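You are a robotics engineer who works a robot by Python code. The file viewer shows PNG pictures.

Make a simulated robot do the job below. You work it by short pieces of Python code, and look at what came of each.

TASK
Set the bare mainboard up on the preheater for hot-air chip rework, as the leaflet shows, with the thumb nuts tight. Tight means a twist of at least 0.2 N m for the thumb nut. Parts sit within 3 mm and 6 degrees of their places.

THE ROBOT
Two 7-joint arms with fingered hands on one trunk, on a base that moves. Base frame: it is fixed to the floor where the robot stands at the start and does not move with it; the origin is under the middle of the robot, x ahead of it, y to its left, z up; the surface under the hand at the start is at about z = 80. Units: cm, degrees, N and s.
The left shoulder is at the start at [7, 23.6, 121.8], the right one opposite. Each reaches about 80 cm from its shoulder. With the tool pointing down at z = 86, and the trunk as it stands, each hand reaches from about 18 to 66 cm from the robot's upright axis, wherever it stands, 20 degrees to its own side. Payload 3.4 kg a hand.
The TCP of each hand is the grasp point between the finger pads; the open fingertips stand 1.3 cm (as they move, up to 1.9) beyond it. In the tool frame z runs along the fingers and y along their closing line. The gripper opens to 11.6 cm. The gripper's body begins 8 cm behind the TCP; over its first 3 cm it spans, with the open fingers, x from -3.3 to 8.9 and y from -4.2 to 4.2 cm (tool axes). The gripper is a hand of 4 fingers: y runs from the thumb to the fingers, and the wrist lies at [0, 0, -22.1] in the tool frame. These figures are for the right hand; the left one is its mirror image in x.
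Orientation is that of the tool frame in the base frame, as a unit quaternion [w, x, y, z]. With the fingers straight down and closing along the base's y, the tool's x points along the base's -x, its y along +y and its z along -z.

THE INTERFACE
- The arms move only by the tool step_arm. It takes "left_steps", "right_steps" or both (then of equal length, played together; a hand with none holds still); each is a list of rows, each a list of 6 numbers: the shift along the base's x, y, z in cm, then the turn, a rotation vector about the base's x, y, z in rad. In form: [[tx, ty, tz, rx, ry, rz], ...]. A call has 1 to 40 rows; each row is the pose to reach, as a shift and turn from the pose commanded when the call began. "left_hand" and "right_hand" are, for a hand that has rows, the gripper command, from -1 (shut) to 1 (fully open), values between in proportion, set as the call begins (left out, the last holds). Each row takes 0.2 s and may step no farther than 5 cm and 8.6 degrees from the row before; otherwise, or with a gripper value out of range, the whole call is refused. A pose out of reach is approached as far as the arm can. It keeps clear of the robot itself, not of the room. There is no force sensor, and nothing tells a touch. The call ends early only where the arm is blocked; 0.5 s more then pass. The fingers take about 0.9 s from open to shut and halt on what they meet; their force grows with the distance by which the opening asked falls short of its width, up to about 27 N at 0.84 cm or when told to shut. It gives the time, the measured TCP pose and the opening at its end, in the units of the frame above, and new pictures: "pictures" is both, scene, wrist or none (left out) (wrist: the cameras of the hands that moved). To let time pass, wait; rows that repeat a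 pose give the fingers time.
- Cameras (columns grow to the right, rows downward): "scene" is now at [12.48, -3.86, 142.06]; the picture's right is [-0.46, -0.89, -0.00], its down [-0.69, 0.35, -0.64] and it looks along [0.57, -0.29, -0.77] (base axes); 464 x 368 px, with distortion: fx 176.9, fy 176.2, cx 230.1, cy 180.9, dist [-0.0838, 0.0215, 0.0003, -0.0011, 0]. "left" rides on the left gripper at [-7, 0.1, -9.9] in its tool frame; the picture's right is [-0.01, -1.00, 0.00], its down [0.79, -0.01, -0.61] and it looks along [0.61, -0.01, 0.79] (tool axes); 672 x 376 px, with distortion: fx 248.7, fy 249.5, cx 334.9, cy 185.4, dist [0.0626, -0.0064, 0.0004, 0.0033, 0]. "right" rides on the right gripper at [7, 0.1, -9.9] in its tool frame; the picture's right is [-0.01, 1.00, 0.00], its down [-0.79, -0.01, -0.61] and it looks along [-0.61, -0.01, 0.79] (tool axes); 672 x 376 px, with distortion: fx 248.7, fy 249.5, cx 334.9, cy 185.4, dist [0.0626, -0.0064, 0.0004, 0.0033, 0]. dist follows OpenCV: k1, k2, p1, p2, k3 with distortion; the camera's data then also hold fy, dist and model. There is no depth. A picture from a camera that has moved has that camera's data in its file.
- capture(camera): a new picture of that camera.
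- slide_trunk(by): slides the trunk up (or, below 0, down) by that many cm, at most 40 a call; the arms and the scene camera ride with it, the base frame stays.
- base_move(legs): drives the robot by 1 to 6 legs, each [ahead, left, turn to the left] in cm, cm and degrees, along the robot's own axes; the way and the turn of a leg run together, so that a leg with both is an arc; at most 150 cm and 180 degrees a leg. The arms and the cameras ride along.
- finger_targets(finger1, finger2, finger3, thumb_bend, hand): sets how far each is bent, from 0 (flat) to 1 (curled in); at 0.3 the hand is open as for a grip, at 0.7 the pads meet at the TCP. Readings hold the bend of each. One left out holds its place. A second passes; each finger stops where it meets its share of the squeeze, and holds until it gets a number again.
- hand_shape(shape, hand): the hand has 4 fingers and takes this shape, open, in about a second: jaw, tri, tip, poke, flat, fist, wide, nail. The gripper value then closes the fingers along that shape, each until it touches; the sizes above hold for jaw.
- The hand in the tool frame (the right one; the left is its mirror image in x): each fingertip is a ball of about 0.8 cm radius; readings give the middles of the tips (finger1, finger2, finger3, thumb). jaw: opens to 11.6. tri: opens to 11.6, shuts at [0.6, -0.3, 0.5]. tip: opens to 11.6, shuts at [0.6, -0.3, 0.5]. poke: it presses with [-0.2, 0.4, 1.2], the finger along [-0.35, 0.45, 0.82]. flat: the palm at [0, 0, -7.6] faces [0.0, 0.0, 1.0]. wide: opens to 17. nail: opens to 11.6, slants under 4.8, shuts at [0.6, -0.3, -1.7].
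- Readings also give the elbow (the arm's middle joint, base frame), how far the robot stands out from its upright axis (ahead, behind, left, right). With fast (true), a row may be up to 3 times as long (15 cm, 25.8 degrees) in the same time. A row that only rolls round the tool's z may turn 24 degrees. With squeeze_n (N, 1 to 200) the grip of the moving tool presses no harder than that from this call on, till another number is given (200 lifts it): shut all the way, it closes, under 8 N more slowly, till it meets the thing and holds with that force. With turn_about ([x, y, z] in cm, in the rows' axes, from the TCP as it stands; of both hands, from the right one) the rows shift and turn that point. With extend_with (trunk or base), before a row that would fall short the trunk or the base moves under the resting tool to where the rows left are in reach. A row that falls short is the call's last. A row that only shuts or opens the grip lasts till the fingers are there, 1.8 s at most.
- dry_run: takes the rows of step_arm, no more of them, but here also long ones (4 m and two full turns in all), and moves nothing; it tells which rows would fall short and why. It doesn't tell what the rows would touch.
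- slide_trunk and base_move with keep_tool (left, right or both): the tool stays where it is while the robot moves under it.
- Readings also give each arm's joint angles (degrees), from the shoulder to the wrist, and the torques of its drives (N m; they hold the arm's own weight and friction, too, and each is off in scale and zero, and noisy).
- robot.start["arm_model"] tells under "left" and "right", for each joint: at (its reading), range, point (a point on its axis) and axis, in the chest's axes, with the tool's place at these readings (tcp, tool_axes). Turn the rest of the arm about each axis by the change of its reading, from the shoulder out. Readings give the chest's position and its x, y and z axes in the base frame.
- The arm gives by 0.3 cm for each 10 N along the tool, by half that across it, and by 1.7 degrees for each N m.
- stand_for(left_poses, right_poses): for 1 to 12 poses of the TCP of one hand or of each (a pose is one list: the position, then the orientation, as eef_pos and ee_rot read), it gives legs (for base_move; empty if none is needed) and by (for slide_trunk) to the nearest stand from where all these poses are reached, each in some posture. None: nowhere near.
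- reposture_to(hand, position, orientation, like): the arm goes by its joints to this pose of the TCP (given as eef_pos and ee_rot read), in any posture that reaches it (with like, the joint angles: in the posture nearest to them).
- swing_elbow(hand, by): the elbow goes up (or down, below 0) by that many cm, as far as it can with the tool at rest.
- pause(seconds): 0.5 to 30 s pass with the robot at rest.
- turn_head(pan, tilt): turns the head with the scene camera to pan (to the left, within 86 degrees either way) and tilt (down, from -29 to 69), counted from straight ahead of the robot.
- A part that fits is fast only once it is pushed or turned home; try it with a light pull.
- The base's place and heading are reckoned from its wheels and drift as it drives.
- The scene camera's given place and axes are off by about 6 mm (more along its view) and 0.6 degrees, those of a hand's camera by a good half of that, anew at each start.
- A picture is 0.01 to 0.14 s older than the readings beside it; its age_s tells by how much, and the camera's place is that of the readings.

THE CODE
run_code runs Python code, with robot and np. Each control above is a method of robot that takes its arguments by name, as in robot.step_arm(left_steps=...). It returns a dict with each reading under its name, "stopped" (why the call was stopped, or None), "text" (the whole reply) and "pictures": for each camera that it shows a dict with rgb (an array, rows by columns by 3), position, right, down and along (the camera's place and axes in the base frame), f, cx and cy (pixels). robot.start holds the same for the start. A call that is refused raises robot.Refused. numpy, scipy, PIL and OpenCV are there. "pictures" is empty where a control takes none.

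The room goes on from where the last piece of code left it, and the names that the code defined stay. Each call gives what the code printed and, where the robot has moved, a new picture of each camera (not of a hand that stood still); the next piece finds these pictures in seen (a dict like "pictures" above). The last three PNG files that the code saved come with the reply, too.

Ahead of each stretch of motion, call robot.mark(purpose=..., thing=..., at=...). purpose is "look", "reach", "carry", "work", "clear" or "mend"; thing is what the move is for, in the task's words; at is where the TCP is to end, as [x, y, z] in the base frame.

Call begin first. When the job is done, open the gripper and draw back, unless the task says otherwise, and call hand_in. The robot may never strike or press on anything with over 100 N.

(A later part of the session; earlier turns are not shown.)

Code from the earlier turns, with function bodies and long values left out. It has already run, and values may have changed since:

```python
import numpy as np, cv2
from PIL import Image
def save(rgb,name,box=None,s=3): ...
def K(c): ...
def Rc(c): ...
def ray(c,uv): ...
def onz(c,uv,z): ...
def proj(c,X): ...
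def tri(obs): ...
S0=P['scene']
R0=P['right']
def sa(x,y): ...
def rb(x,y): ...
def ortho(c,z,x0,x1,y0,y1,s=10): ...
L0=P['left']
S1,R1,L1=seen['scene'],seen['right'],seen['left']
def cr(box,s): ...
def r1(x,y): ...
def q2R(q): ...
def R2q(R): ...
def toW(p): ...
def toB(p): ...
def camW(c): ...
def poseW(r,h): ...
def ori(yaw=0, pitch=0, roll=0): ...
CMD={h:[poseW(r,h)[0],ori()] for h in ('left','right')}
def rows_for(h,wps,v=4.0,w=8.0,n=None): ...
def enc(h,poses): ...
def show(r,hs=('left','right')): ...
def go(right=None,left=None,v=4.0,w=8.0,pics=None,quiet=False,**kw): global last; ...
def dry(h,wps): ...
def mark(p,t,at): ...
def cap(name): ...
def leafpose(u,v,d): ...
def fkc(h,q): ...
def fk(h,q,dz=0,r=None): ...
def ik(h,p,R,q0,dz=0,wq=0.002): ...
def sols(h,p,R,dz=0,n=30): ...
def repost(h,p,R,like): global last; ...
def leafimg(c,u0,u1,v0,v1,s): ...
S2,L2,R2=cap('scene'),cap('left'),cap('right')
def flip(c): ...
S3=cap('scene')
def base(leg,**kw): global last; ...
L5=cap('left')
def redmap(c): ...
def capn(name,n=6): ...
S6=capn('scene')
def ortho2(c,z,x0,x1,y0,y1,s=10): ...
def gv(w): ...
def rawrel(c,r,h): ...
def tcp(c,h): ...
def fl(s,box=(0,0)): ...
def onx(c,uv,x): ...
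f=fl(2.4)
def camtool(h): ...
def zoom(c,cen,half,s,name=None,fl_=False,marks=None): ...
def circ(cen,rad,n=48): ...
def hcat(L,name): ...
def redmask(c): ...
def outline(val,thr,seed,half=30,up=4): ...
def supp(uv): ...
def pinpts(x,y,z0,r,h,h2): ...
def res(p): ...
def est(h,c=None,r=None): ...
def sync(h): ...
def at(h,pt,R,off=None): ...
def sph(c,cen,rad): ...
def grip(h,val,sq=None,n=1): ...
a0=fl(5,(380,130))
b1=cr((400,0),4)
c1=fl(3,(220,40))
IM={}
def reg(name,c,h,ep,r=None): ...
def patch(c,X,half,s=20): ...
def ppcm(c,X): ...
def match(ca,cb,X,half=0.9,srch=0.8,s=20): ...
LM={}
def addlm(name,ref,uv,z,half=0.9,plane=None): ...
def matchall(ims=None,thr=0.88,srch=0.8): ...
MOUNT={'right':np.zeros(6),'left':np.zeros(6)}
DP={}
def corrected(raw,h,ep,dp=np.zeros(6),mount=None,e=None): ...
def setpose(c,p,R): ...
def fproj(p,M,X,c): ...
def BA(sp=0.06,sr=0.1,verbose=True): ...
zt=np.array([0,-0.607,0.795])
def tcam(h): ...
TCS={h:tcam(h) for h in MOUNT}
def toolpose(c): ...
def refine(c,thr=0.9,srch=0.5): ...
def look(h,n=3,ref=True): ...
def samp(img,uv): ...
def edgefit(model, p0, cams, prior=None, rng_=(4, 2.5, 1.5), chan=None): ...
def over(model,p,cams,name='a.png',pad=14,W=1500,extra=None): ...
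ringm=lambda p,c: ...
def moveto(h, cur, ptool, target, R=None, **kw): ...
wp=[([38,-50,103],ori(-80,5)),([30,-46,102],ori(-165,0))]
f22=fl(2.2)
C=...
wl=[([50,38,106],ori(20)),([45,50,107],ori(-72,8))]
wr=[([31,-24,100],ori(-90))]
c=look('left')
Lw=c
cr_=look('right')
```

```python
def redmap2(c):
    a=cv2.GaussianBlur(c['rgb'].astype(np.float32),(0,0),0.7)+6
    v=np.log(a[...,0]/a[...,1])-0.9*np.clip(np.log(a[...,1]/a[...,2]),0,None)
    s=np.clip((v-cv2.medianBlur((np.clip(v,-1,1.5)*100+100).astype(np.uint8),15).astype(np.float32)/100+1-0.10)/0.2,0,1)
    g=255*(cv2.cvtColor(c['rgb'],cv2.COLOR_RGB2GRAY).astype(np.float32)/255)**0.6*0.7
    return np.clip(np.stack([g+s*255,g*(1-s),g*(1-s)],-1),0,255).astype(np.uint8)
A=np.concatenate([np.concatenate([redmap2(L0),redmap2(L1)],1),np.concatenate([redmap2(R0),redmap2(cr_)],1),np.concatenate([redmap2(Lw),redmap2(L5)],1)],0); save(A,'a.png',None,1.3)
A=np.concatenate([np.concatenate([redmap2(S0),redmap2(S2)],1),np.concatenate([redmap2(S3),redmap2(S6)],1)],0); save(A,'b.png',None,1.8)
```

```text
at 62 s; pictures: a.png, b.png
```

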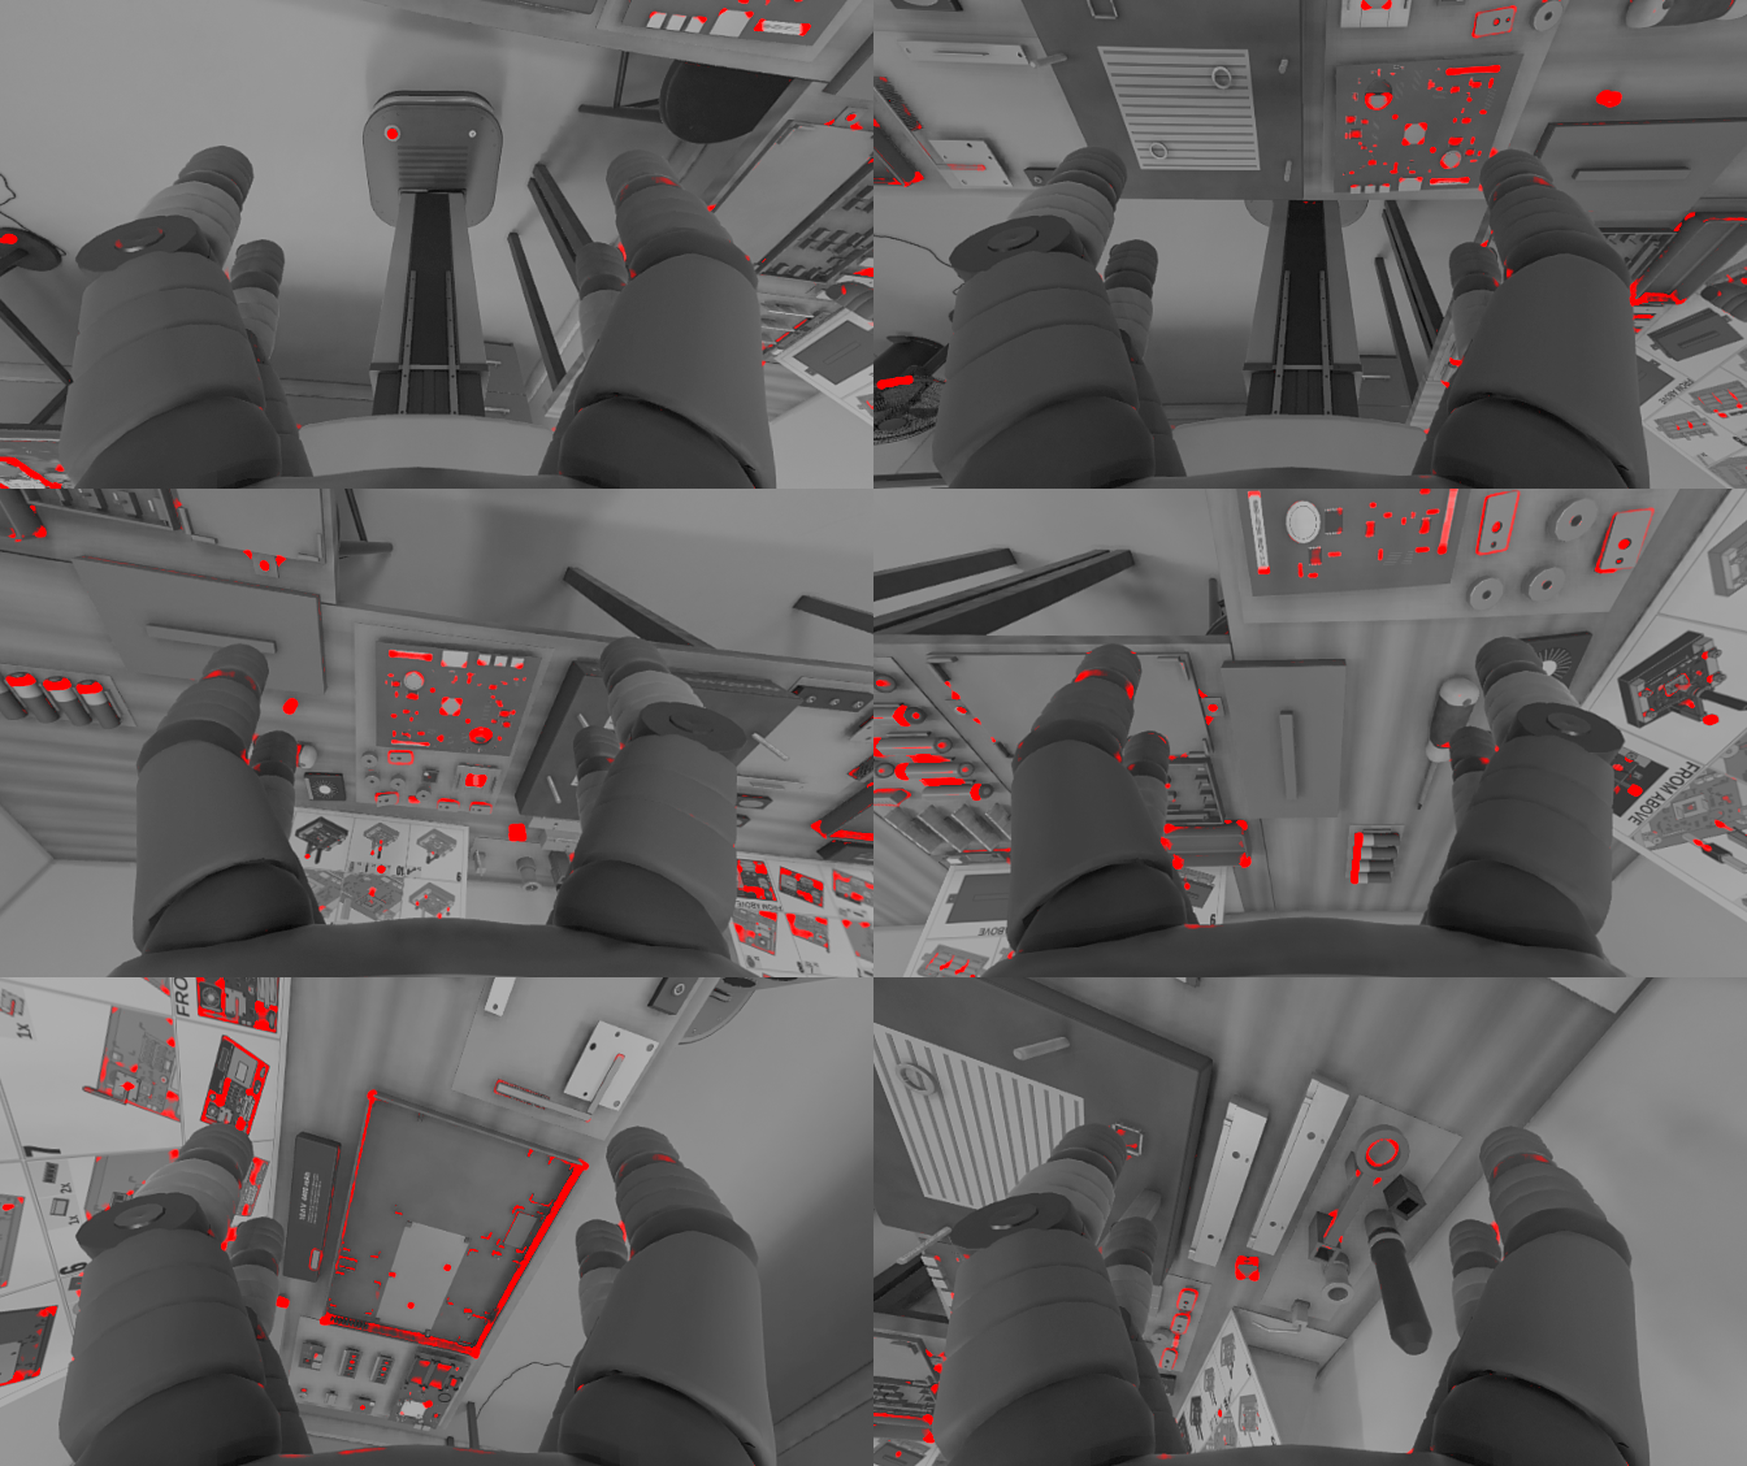

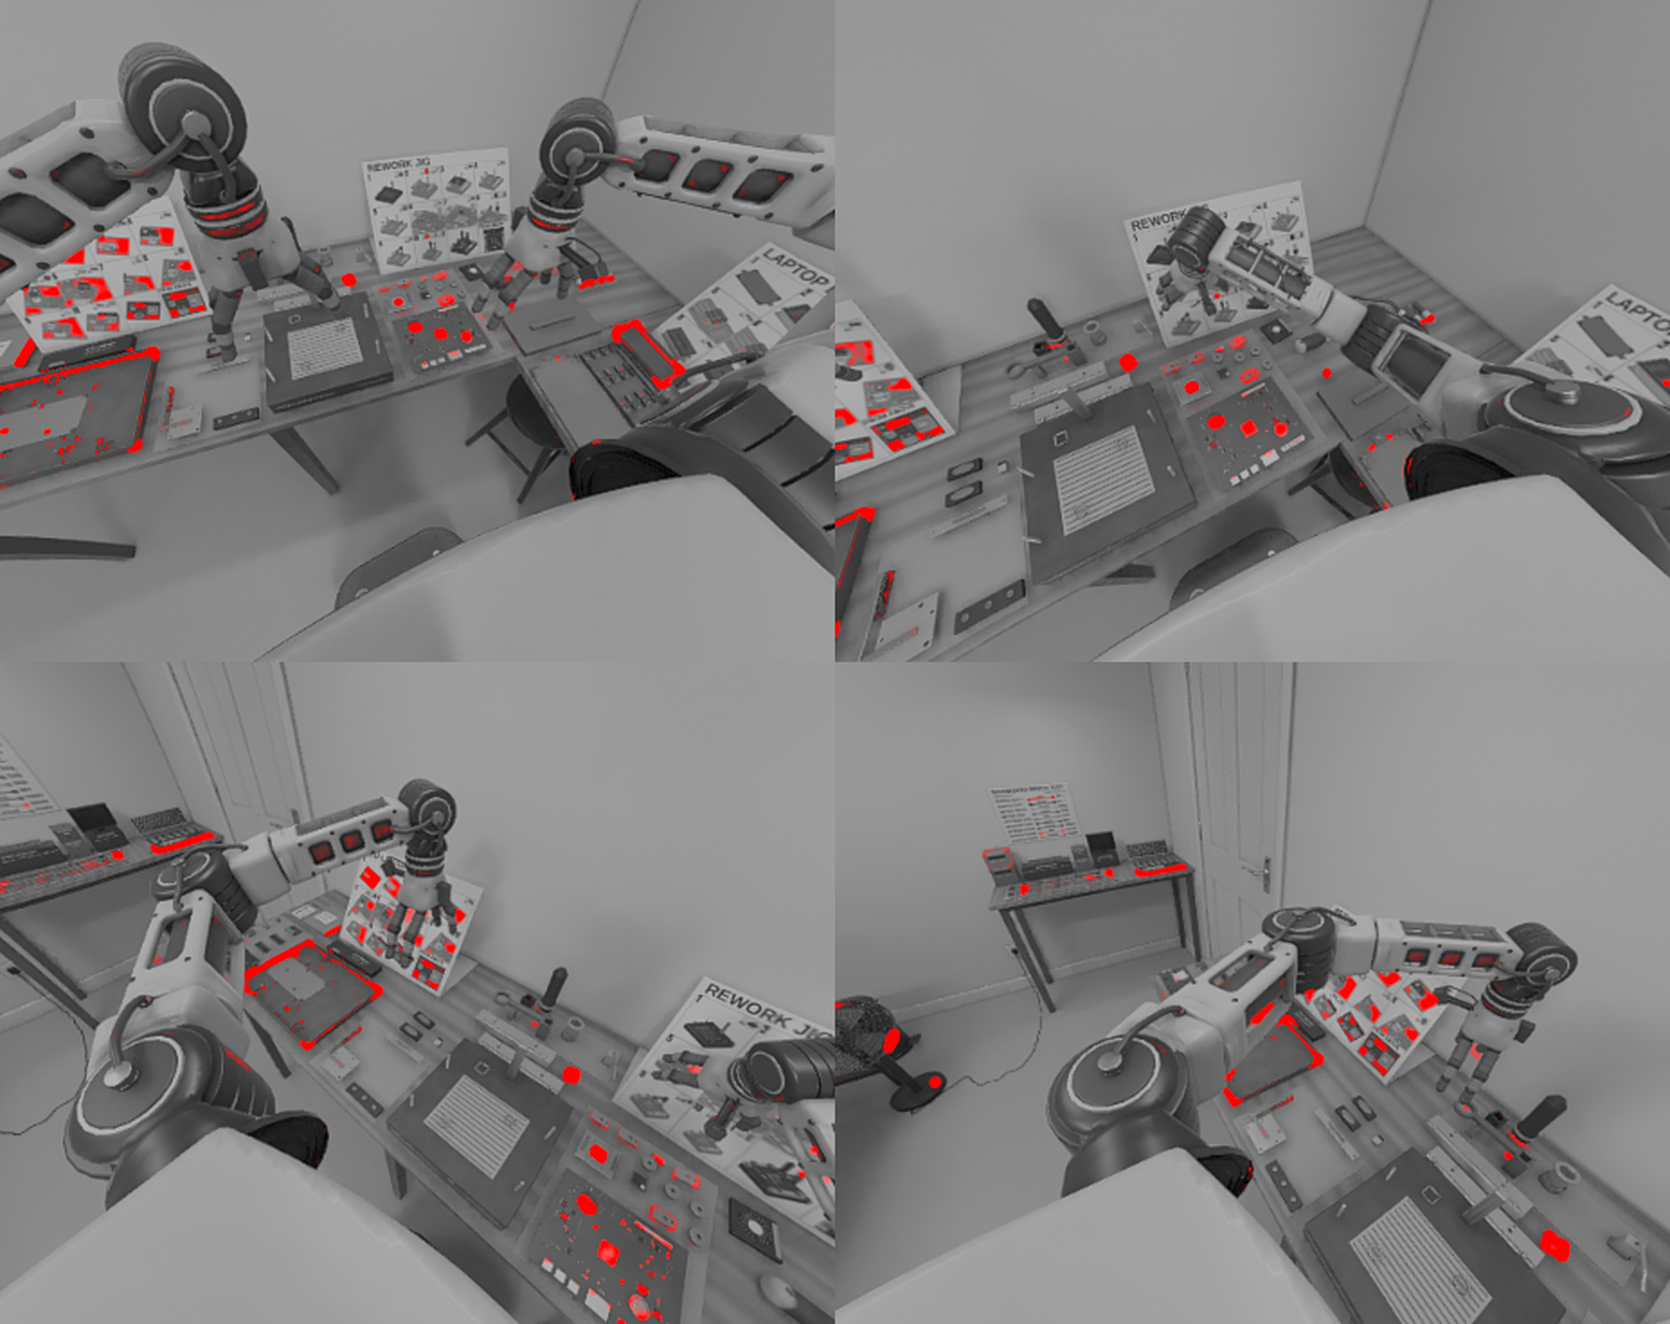

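```python
BA(verbose=False)
def regauge():
    dz=80.15-np.mean([l['X'][2] for l in LM.values() if l['plane']=='mat' and len(l['obs'])>1])
    for h in MOUNT: MOUNT[h][:3]-=dz*zt
    for l in LM.values(): l['X']=l['X']+[0,0,dz]
    for k,c in IM.items(): setpose(c,*corrected(c['raw'],c['h'],c['ep'],DP.get(k,np.zeros(6))))
    for h in MOUNT: TCS[h]=tcam(h)
    print('gauge',dz,MOUNT)
regauge()
for n in ('gBL','gBR','gFL','gFR','railnL','railnR','railfL','railfR','pad','n1'): print(n,LM[n]['X'],end='; ')
def grid_ortho(c,z,x0,x1,y0,y1,s,st=2,marks=None):
    a=ortho2(c,z,x0,x1,y0,y1,s).copy()
    for x in range(int(np.ceil(x0/st))*st,int(x1)+1,st):
        Y=int(round((x1-x)*s)); cv2.line(a,(0,Y),(10,Y),(255,255,0),1); cv2.line(a,(a.shape[1]-10,Y),(a.shape[1],Y),(255,255,0),1); cv2.putText(a,str(x),(12,Y+4),0,.4,(255,0,0),1)
        for y in range(int(np.ceil(y0/st))*st,int(y1)+1,st): cv2.circle(a,(int(round((y1-y)*s)),Y),1,(0,255,0),-1)
    for y in range(int(np.ceil(y0/st))*st,int(y1)+1,st):
        X=int(round((y1-y)*s)); cv2.line(a,(X,0),(X,10),(255,255,0),1); cv2.putText(a,str(y),(X-8,22),0,.4,(255,0,0),1)
    return a
Image.fromarray(grid_ortho(IM['L5'],82.39,48,70,0,32,45)).save('a.png')
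Image.fromarray(grid_ortho(IM['L2'],84.42,22,54,-3,29,36)).save('b.png')
Image.fromarray(grid_ortho(IM['L5'],85.6,62,78,-8,30,40)).save('c.png')
```

```text
it 7 cost 186 n 654 med px 0.1 >1.5px 5 of 247
gauge -0.19650289157372924 {'right': array([0.03, 0.03, 0.05, 0.04, 0.07, 0.46]), 'left': array([ 0.2 , -0.03,  0.58, -0.  ,  0.04,  0.01])}
gBL [42.96 20.33 84.44]; gBR [43.1   5.31 84.43]; gFL [29.99 20.16 84.43]; gFR [30.2   5.26 84.44]; railnL [54.91 19.09 82.41]; railnR [54.8  8.1 82.4]; railfL [60.78 23.56 82.41]; railfR [60.78 12.55 82.41]; pad [ 33.77 -14.33  81.63]; n1 [ 45.34 -24.99  81.6 ];
at 62 s; pictures: a.png, b.png, c.png
```

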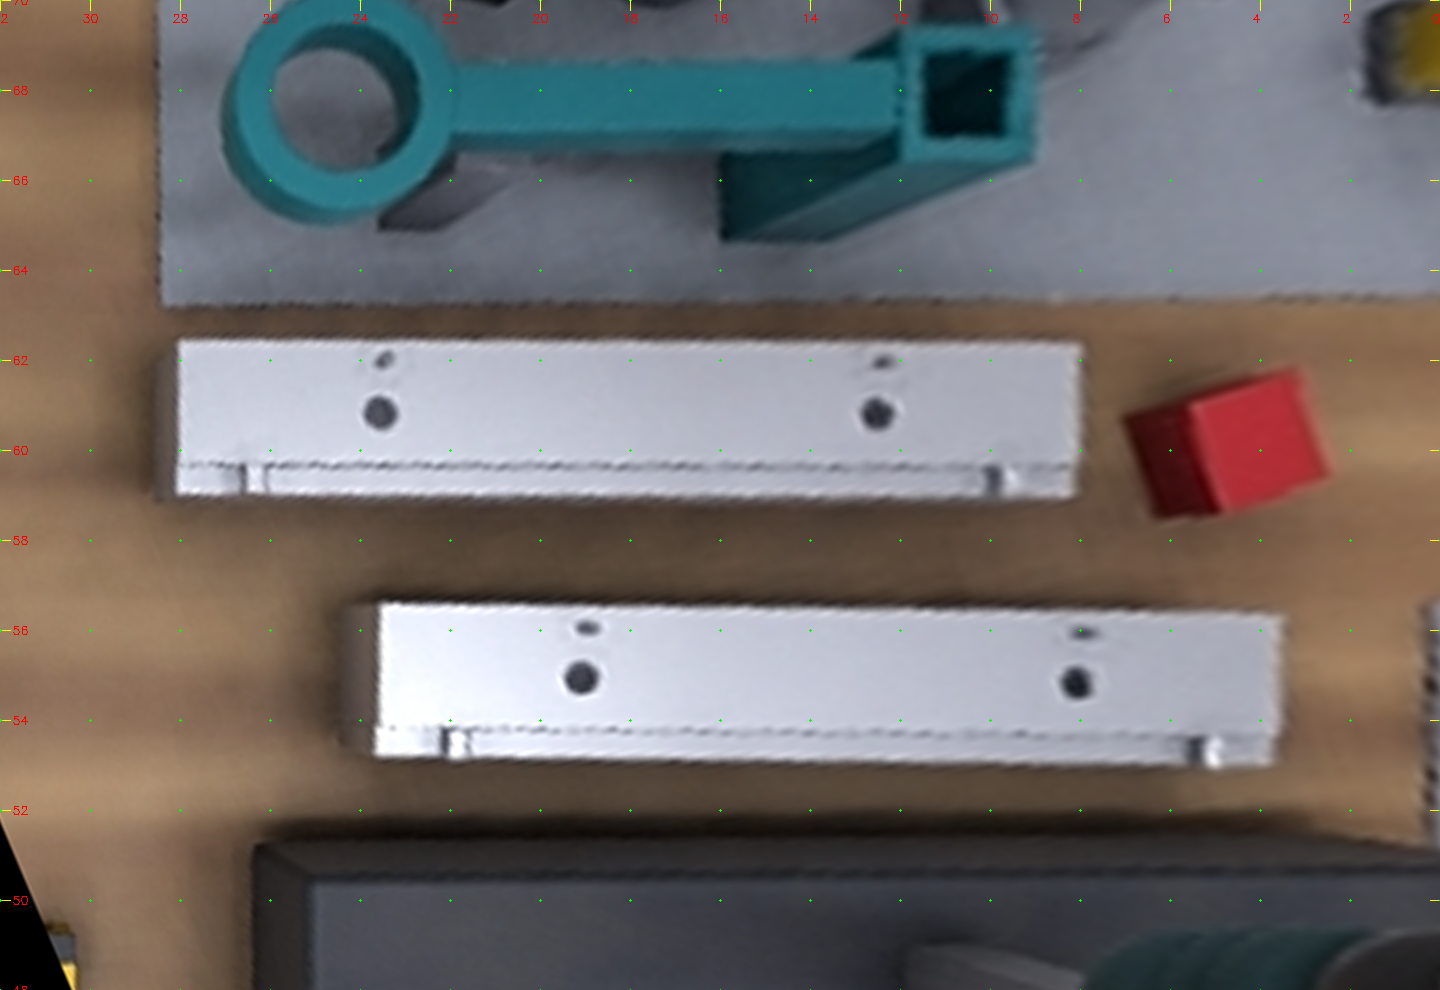

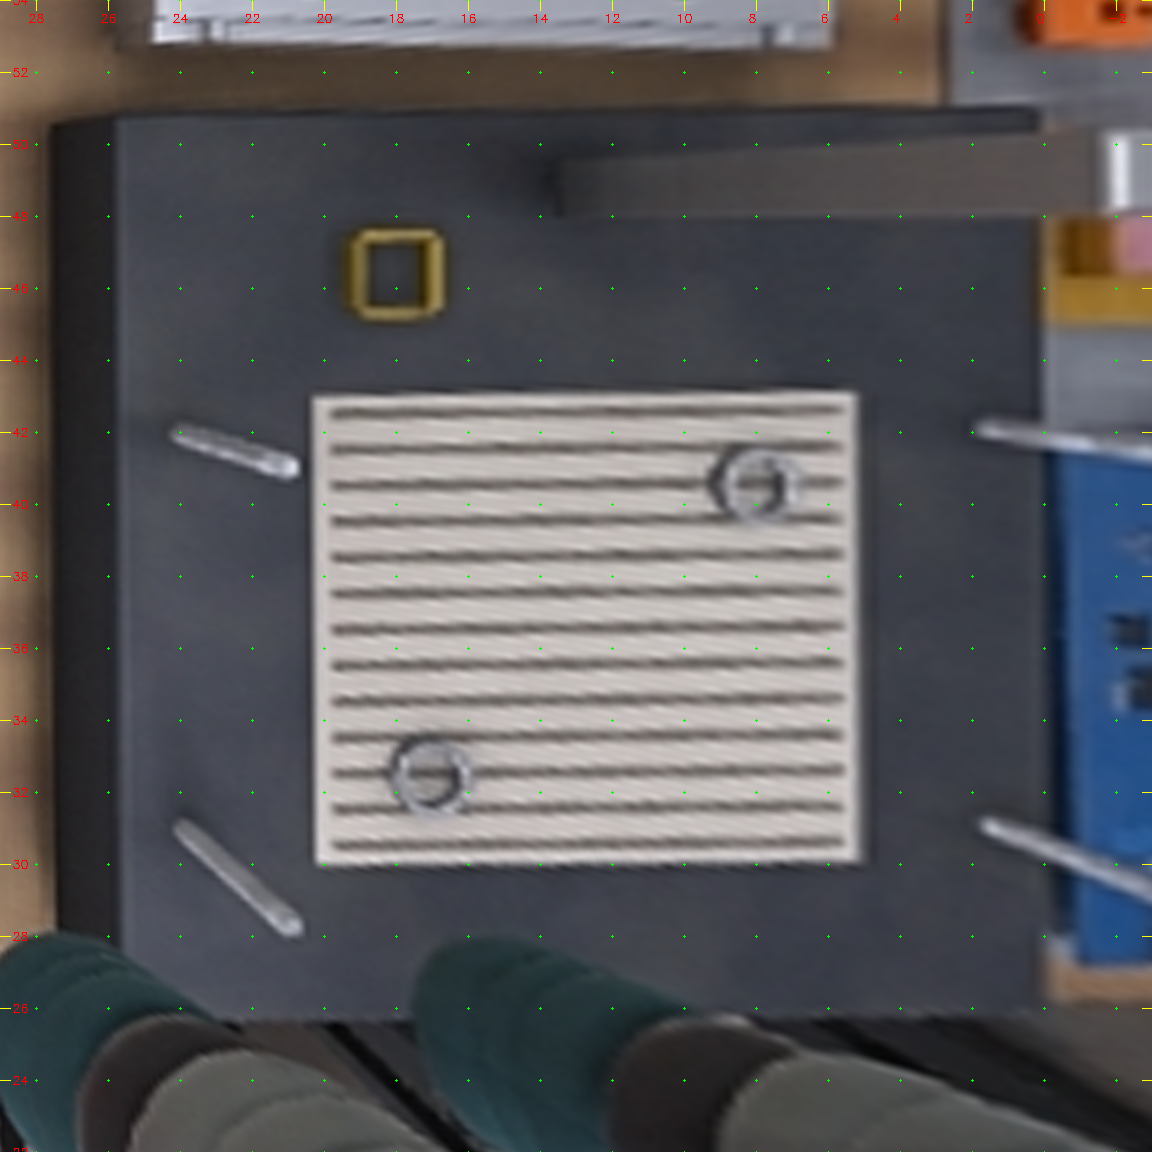

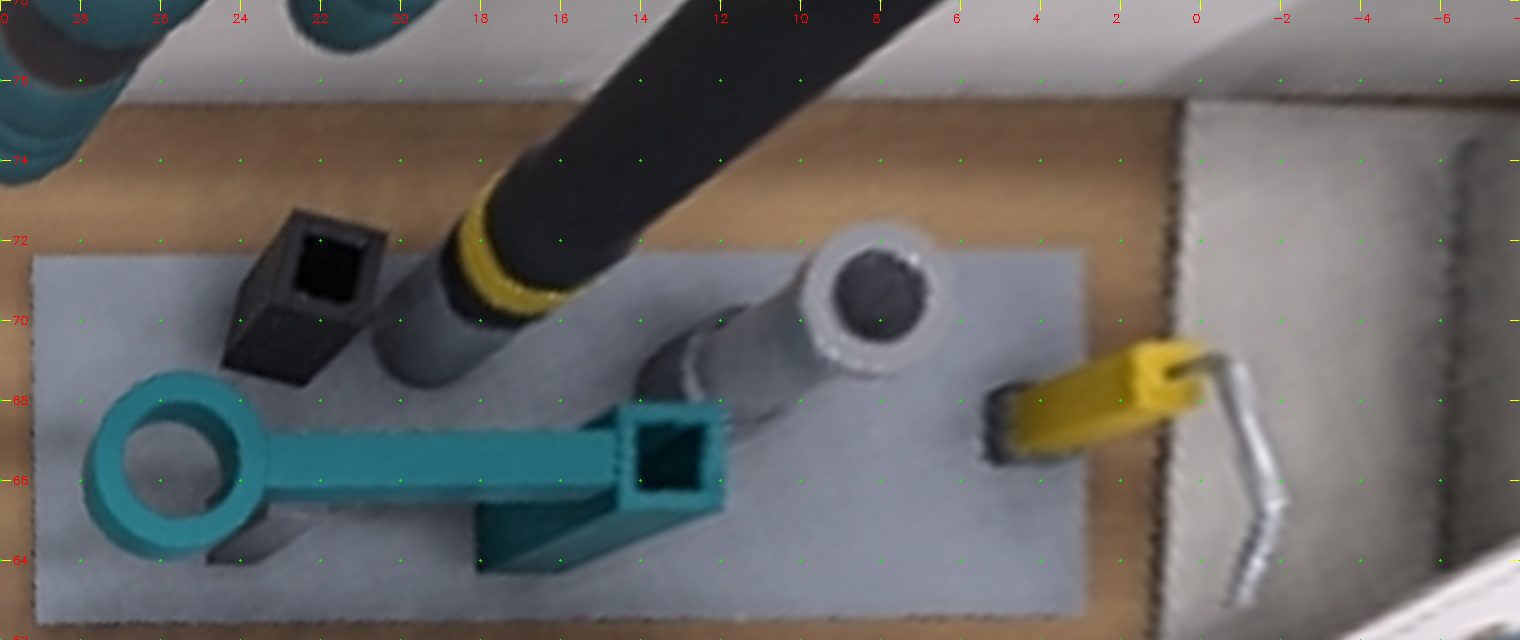

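```python
mark('reach','far rail',[60.7,18,82.5])
r=robot.hand_shape(shape='flat',hand='left'); last=r
print(r['left_fingertips'],r['left_bend'],r['left_gripper_width'])
Lf0=capn('left',1)
CMD['left'][0]=toolpose(Lw)[0]
wl=[([56,28,100],ori(-90)),([59.5,18,94],ori(-90))]
dry('left',wl+[([60.7,18,82.5],ori(-90))])
r=go(left=wl[:1],v=4.8,left_hand=0.5)
print(r['left_fingertips'],r['left_bend'],r['left_gripper_width'])
c=look('left')
save(flip(Lf0),'a.png',None,1.6); save(flip(c),'b.png',None,1.6)
```

```text
[[-1.92, 2.88, 1.51], [1.92, 1.28, 1.22], [1.91, -1.29, 1.27], [-1.86, 1.83, 0.32]] [0.52, 0.62, 0.62, 0.0] 0.0
numpy/_core/_methods.py:222: RuntimeWarning: Degrees of freedom <= 0 for slice
  ret = _var(a, axis=axis, dtype=dtype, out=out, ddof=ddof,
numpy/_core/_methods.py:180: RuntimeWarning: invalid value encountered in divide
  arrmean = um.true_divide(arrmean, div, out=arrmean,
numpy/_core/_methods.py:214: RuntimeWarning: invalid value encountered in scalar divide
  ret = ret.dtype.type(ret / rcount)
every row is in reach
left fingertips at the last pose, as now bent (base frame): [[85.5, -5.3, 80.8], [84.6, -1.3, 81.0], [82.0, -0.9, 81.0], [84.5, -5.1, 82.0]]
left pos [55.95 27.91 99.77] err [-0.05 -0.09 -0.23] rot err [0.24 0.1  0.02] w 0.0 bend [0.51, 0.63, 0.63, 0.0] J [87.3, 38.3, -86.7, 82.4, -92.5, 91.4, -135.7]
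[[-1.9, 2.99, 1.53], [1.93, 1.06, 1.38], [1.89, -1.14, 1.38], [-1.93, 1.95, 0.29]] [0.51, 0.63, 0.63, 0.0] 0.0
L_9 tcp [56.   27.88 99.79] -cmd [-0.   -0.12 -0.21] [ 0.27 -0.01  0.19] fit (3, 0.36, array([-0.02,  0.13,  0.03,  0.17,  0.03,  0.02]))
at 66 s; pictures: scene, left, a.png, b.png
```

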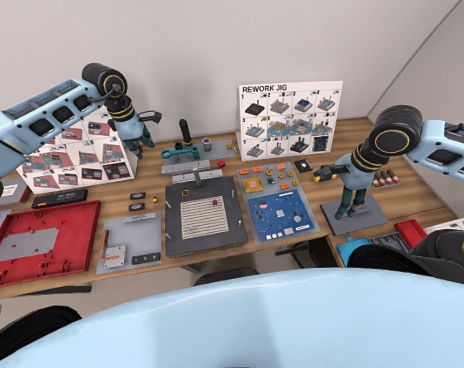

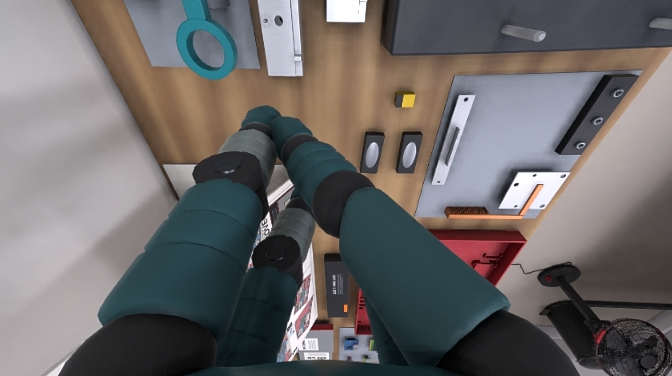

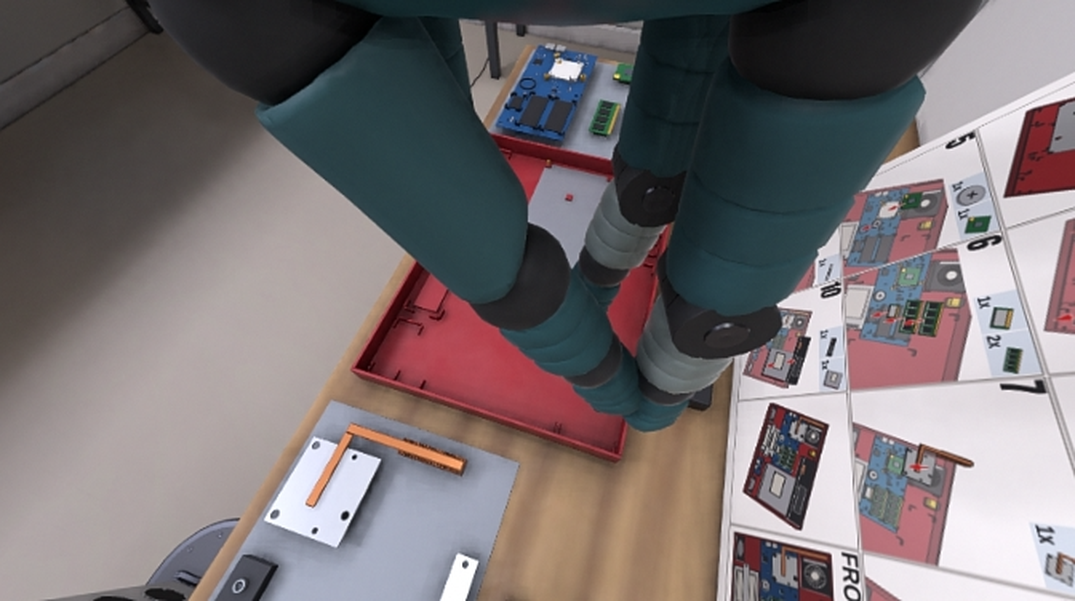

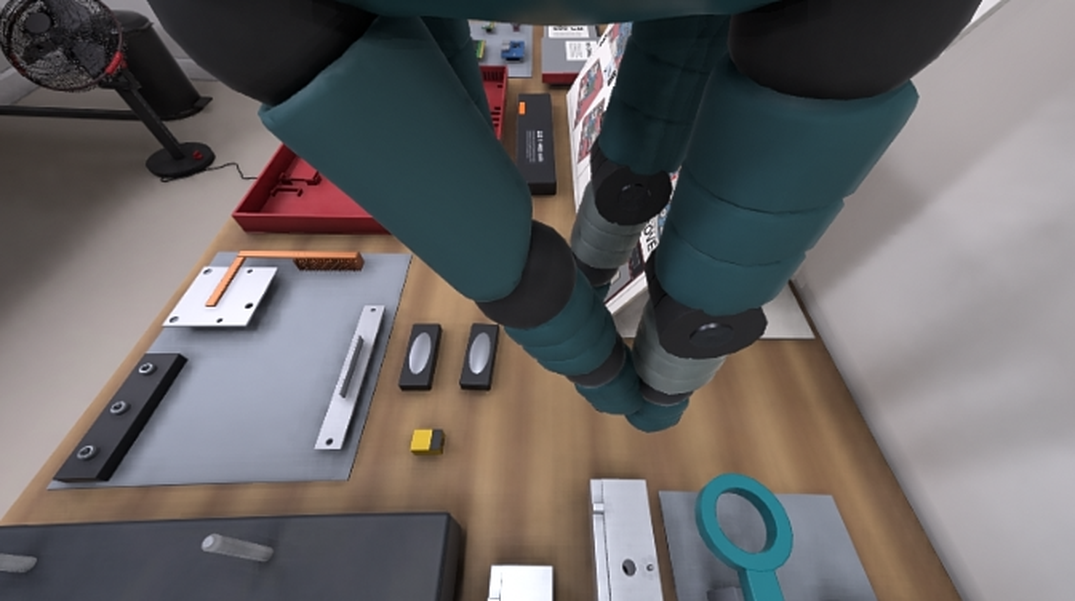

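```python
def cyl_sil(c,x,y,z0,z1,r,n=14):
    d=np.array([x,y])-c['position'][:2]; D=np.linalg.norm(d); d/=D; t=np.array([-d[1],d[0]]); k=r/D
    return [np.c_[np.tile(np.array([x,y])+r*(s*t*np.sqrt(1-k*k)-d*k),(n,1)),np.linspace(z0,z1,n)] for s in (1,-1)]
def arc(c,x,y,z,r,far=True,w=75,n=12):
    d=np.array([x,y])-c['position'][:2]; a=np.arctan2(d[1],d[0])+(0 if far else np.pi)+np.radians(np.linspace(-w,w,n))
    return np.c_[x+r*np.cos(a),y+r*np.sin(a),np.full(n,z)]
def PW(p,u,v): 
    a=np.radians(p[2]); return np.array([p[0]+u*np.cos(a)-v*np.sin(a),p[1]+u*np.sin(a)+v*np.cos(a)])
VIS={'L2':['FL','BL','FR','BR'],'L5':['BL'],'Rc1':['BL','BR'],'R_3':['FL','FR'],'L1':['FR','BR'],'L_9':['BL'],'R1':['BR'],'R0':['BR']}
SG={'FL':(-1,1),'BL':(1,1),'FR':(-1,-1),'BR':(1,-1)}
def studm(p,c,only=None):
    out=[]
    for n in (only or VIS[c['name']]):
        x,y=PW(p,SG[n][0]*5.5,SG[n][1]*p[3]); out+=cyl_sil(c,x,y,84.6,p[5]-.3,p[4])+[arc(c,x,y,p[5],p[4]*.9,w=50,n=5)]
    return out
ps=edgefit(studm,[36.56,12.77,.5,11.2,.3,88.8],[IM[k] for k in VIS],rng_=(2.5,1.5,1.2))
out=[]
for k,n in (('Rc1','BL'),('Rc1','BR'),('R_3','FL'),('R_3','FR'),('L5','BL'),('L_9','BL')):
    c=IM[k]; Ls=[proj(c,L) for L in studm(ps,c,[n])]; A=np.concatenate(Ls); out.append(zoom(c,(A.min(0)+A.max(0))/2,(42,28),6,marks=[(L,(0,255,0),'l') for L in Ls]))
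Image.fromarray(np.concatenate([np.concatenate(out[:3],1),np.concatenate(out[3:],1)],0)).save('a.png')
STUD={n:PW(ps,SG[n][0]*5.5,SG[n][1]*ps[3]) for n in SG}; print(STUD)
```

```text
edgefit [36.53 12.72  0.46 11.19  0.3  88.93] rms 0.27
{'FL': array([30.95, 23.86]), 'BL': array([41.94, 23.95]), 'FR': array([31.12,  1.49]), 'BR': array([42.12,  1.58])}
at 66 s; pictures: a.png
```

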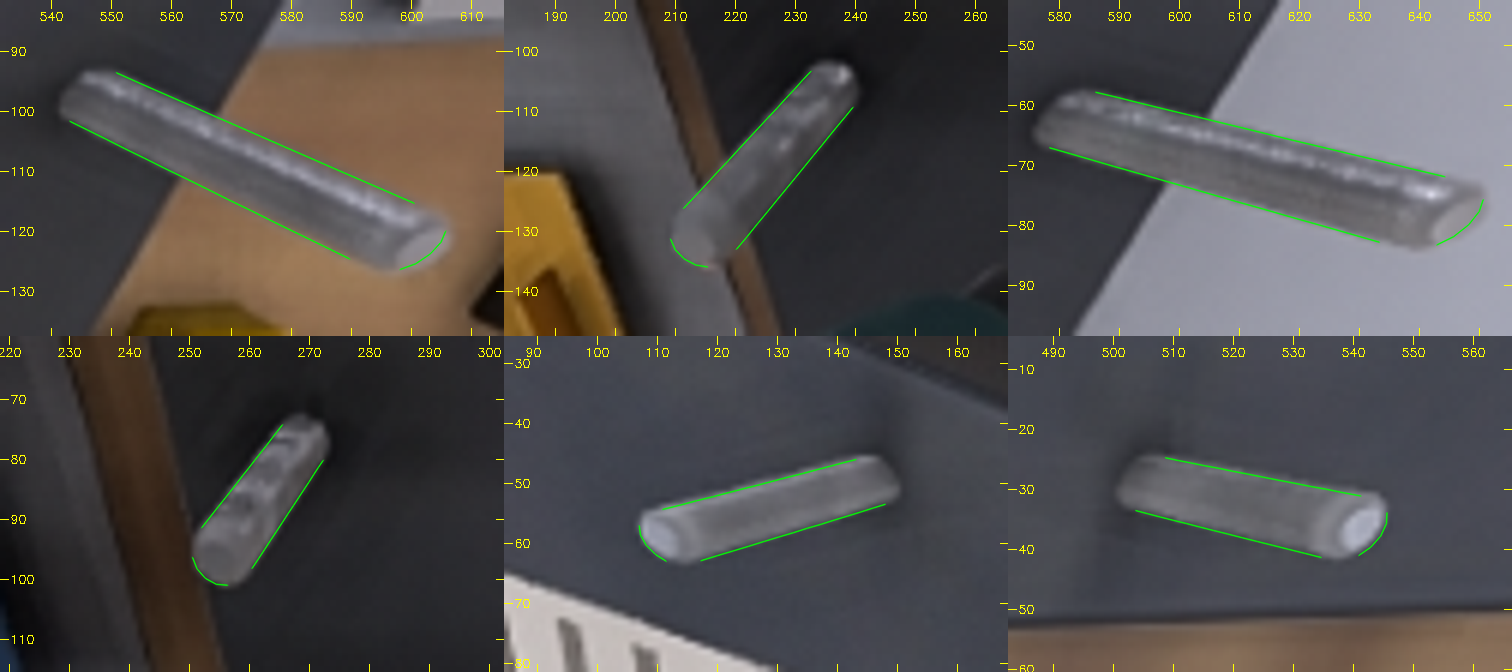

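```python
def shape(h,s):
    global last
    last=robot.hand_shape(shape=s,hand=h); print(last[h+'_fingertips'],last[h+'_gripper_width'])
def bend(y): return 0.3+(6.58-y)/14.45
def ft(h,f1=None,f2=None,f3=None,th=None):
    global last
    kw={k:float(v) for k,v in (('finger1',f1),('finger2',f2),('finger3',f3),('thumb_bend',th)) if v is not None}
    last=robot.finger_targets(hand=h,**kw); print(last['stopped'],last[h+'_fingertips'],last[h+'_bend'],last[h+'_gripper_width'])
shape('left','jaw')
r=go(left=[([59.8,18.05,90.5],ori(-90))],v=3,left_hand=gv(4.0))
ft('left',bend(3.7),bend(3.7),bend(1.9),bend(1.9))
c=look('left')
save(flip(c),'a.png',None,2.2)
```

```text
[[-1.9, 6.4, 0.62], [1.86, 6.31, 0.72], [1.92, -6.35, 0.55], [-1.86, -6.14, 0.66]] 11.61
left pos [59.42 18.11 90.49] err [-0.38  0.06 -0.01] rot err [0.22 0.26 0.02] w 3.76 bend [0.58, 0.57, 0.58, 0.57] J [79.3, 14.9, -90.4, 57.2, -97.2, 82.0, -136.9]
None [[-1.97, 3.82, 0.4], [1.9, 3.78, 0.49], [1.92, -1.95, 0.43], [-1.93, -1.97, 0.52]] [0.49, 0.49, 0.62, 0.62] 4.27
L_10 tcp [59.53 18.2  90.43] -cmd [-0.27  0.15 -0.07] [0.14 0.06 0.14] fit (4, 0.31, array([-0.07,  0.11, -0.02,  0.06,  0.02,  0.05]))
at 70 s; pictures: scene, left, a.png
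```

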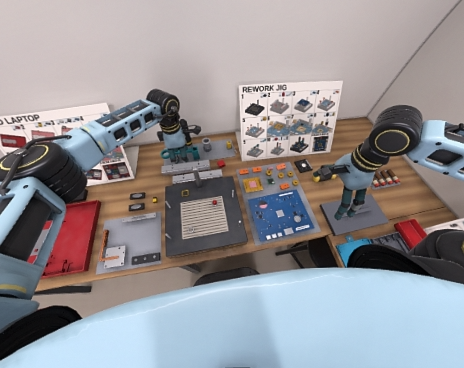

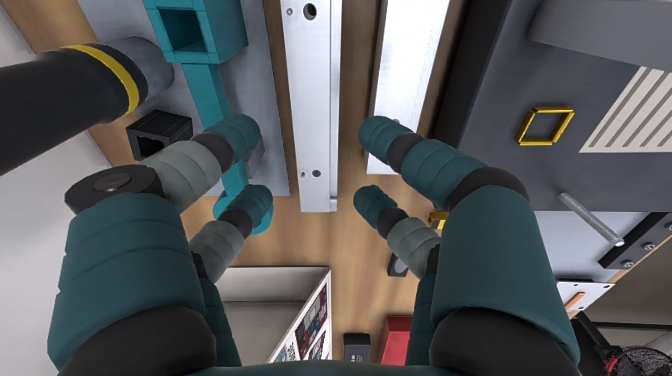

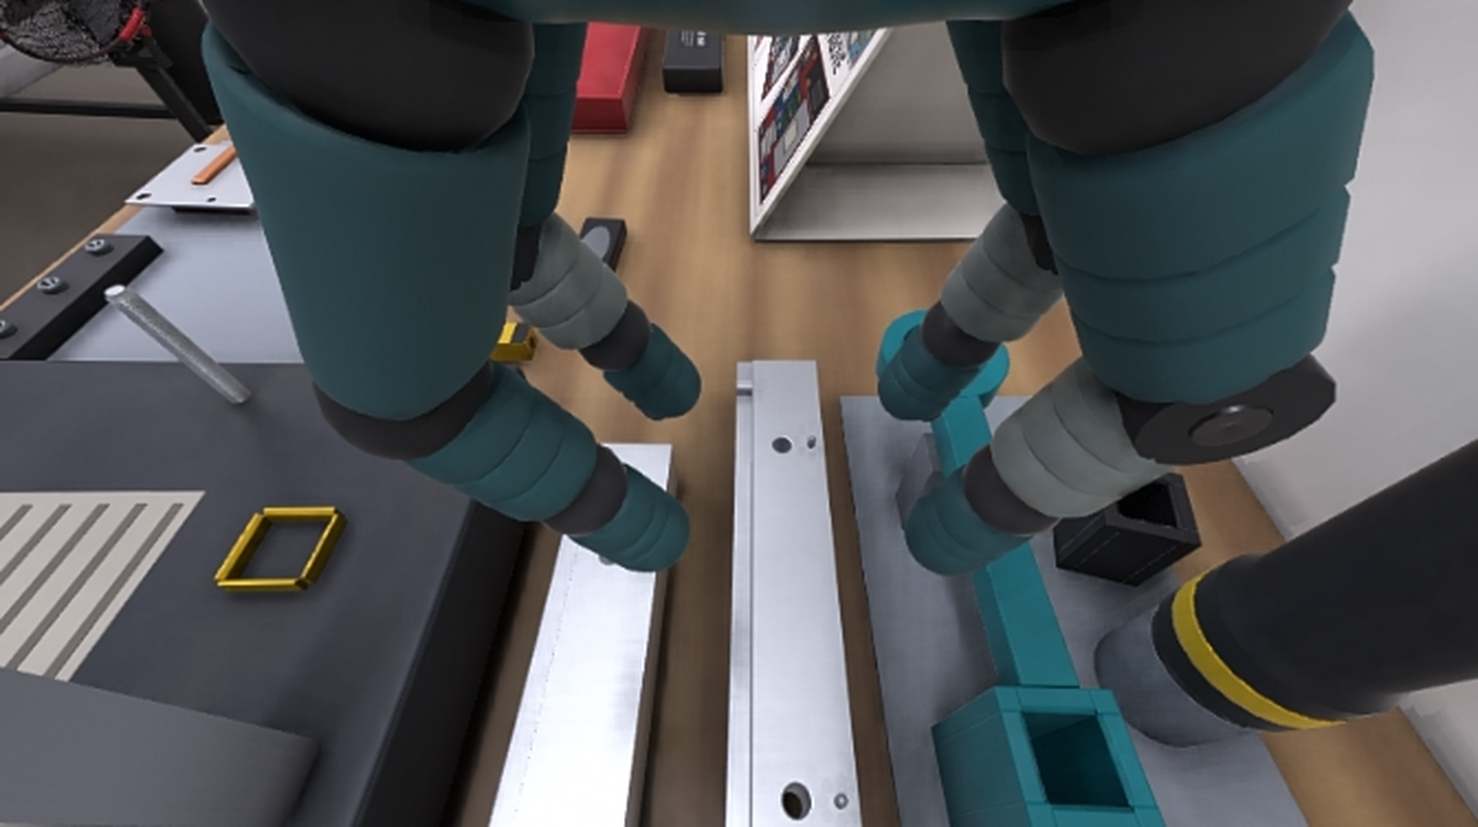

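```python
w=moveto('left',c,np.zeros(3),[59.78,18.05,82.15],ori(-90))
r=go(left=[(w[0]+[0,0,2.5],w[1],3),(w[0],w[1],1.3)])
c=look('left'); print(r['left_fingertips'])
save(flip(c),'a.png',None,2.2)
```

```text
left pos [59.91 17.95 82.09] err [-0.14  0.05 -0.13] rot err [ 0.39 -0.   -0.25] w 4.27 bend [0.49, 0.49, 0.62, 0.62] J [71.6, 7.7, -92.6, 42.6, -99.1, 73.2, -143.6]
L_11 tcp [59.87 17.98 82.19] -cmd [-0.18  0.08 -0.02] [ 0.23 -0.02 -0.19] fit (1, 0.6, array([ 0.01,  0.05,  0.07,  0.06, -0.01, -0.  ]))
[[-1.97, 3.82, 0.4], [1.9, 3.78, 0.49], [1.92, -1.95, 0.43], [-1.93, -1.97, 0.52]]
at 71 s; pictures: scene, left, a.png
```

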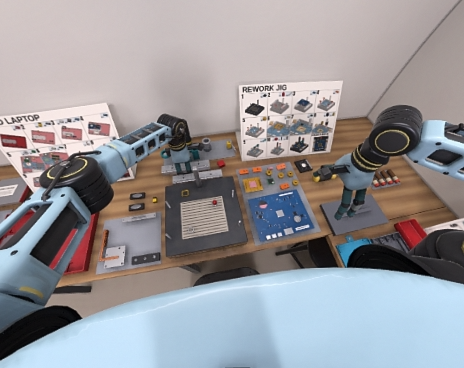

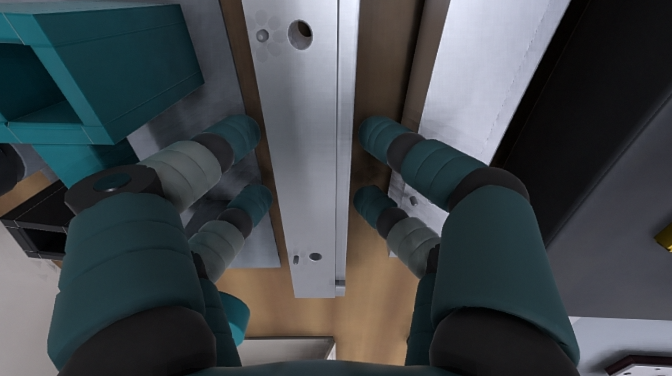

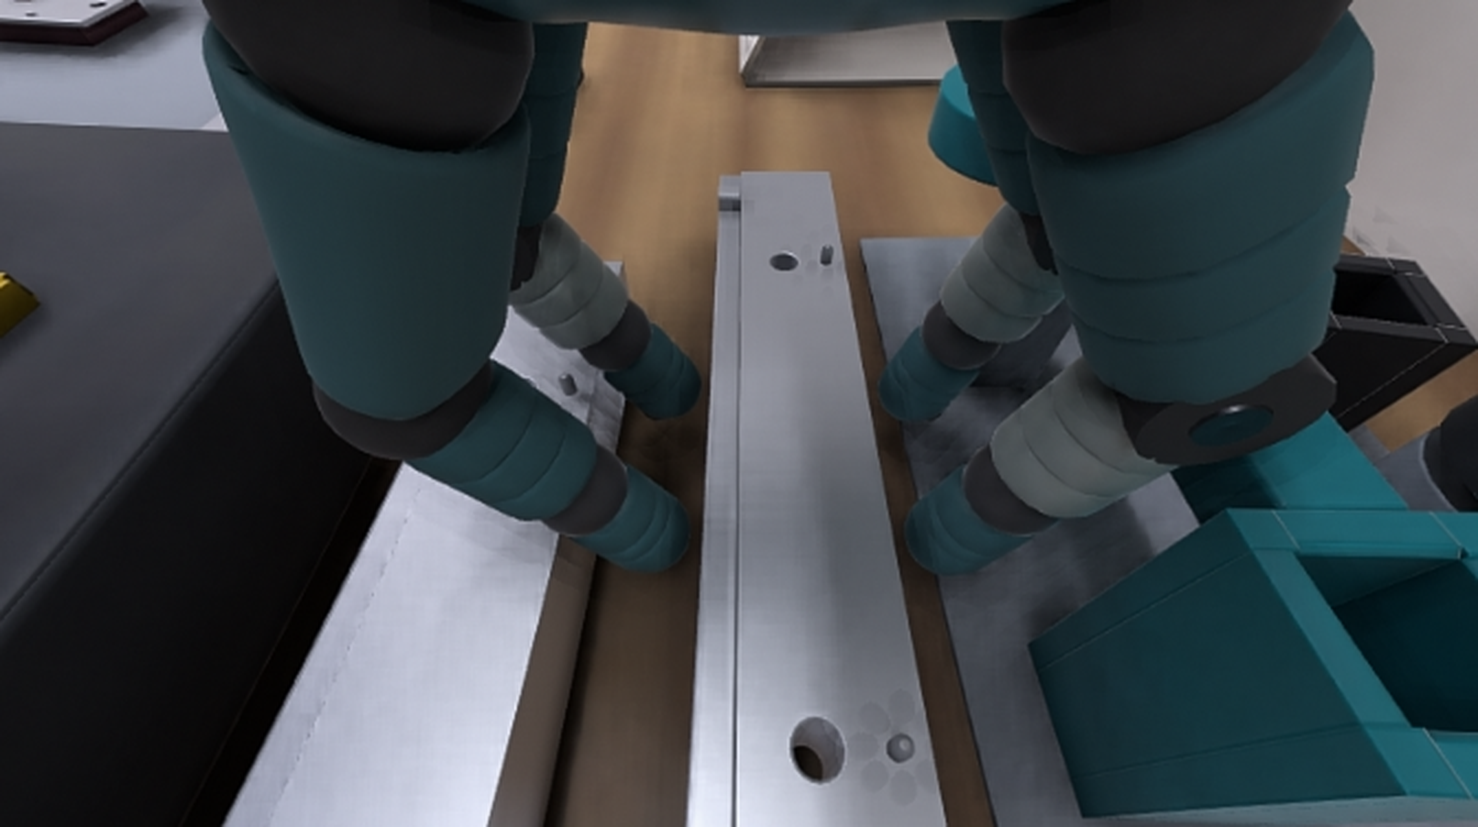

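```python
ft('left',0.60,0.60,0.725,0.725)
cg=look('left')
mark('carry','far rail',[36.5,24,87])
p0=CMD['left'][0].copy()
r=go(left=[(p0+[0,0,2],None,1),(p0+[-0.5,0.5,10],None,3)])
c=look('left'); print(r['left_fingertips'])
hcat([zoom(x,(310,165),(100,160),3) for x in (cg,c)],'a.png')
```

```text
None [[-1.94, 3.47, 0.58], [1.88, 3.37, 0.62], [1.89, -1.17, 0.52], [-1.88, -1.0, 0.6]] [0.51, 0.52, 0.67, 0.7] 2.95
L_12 tcp [59.85 17.9  82.28] -cmd [-0.2  -0.    0.06] [ 0.05 -0.04 -0.31] fit (1, 4.03, array([-0.03,  0.02,  0.02,  0.02,  0.01,  0.02]))
left pos [59.44 18.42 91.9 ] err [-0.11  0.02 -0.32] rot err [ 0.32 -0.09 -0.16] w 2.95 bend [0.51, 0.52, 0.67, 0.7] J [80.7, 16.5, -90.1, 60.0, -96.6, 83.1, -136.2]
L_13 tcp [59.39 18.41 91.9 ] -cmd [-0.16  0.   -0.32] [ 0.26 -0.08 -0.11] fit (3, 1.42, array([-0.  ,  0.14, -0.08,  0.08, -0.03, -0.03]))
[[-1.94, 3.47, 0.58], [1.88, 3.37, 0.62], [1.92, -1.17, 0.67], [-1.88, -1.0, 0.6]]
at 74 s; pictures: scene, left, a.png
```

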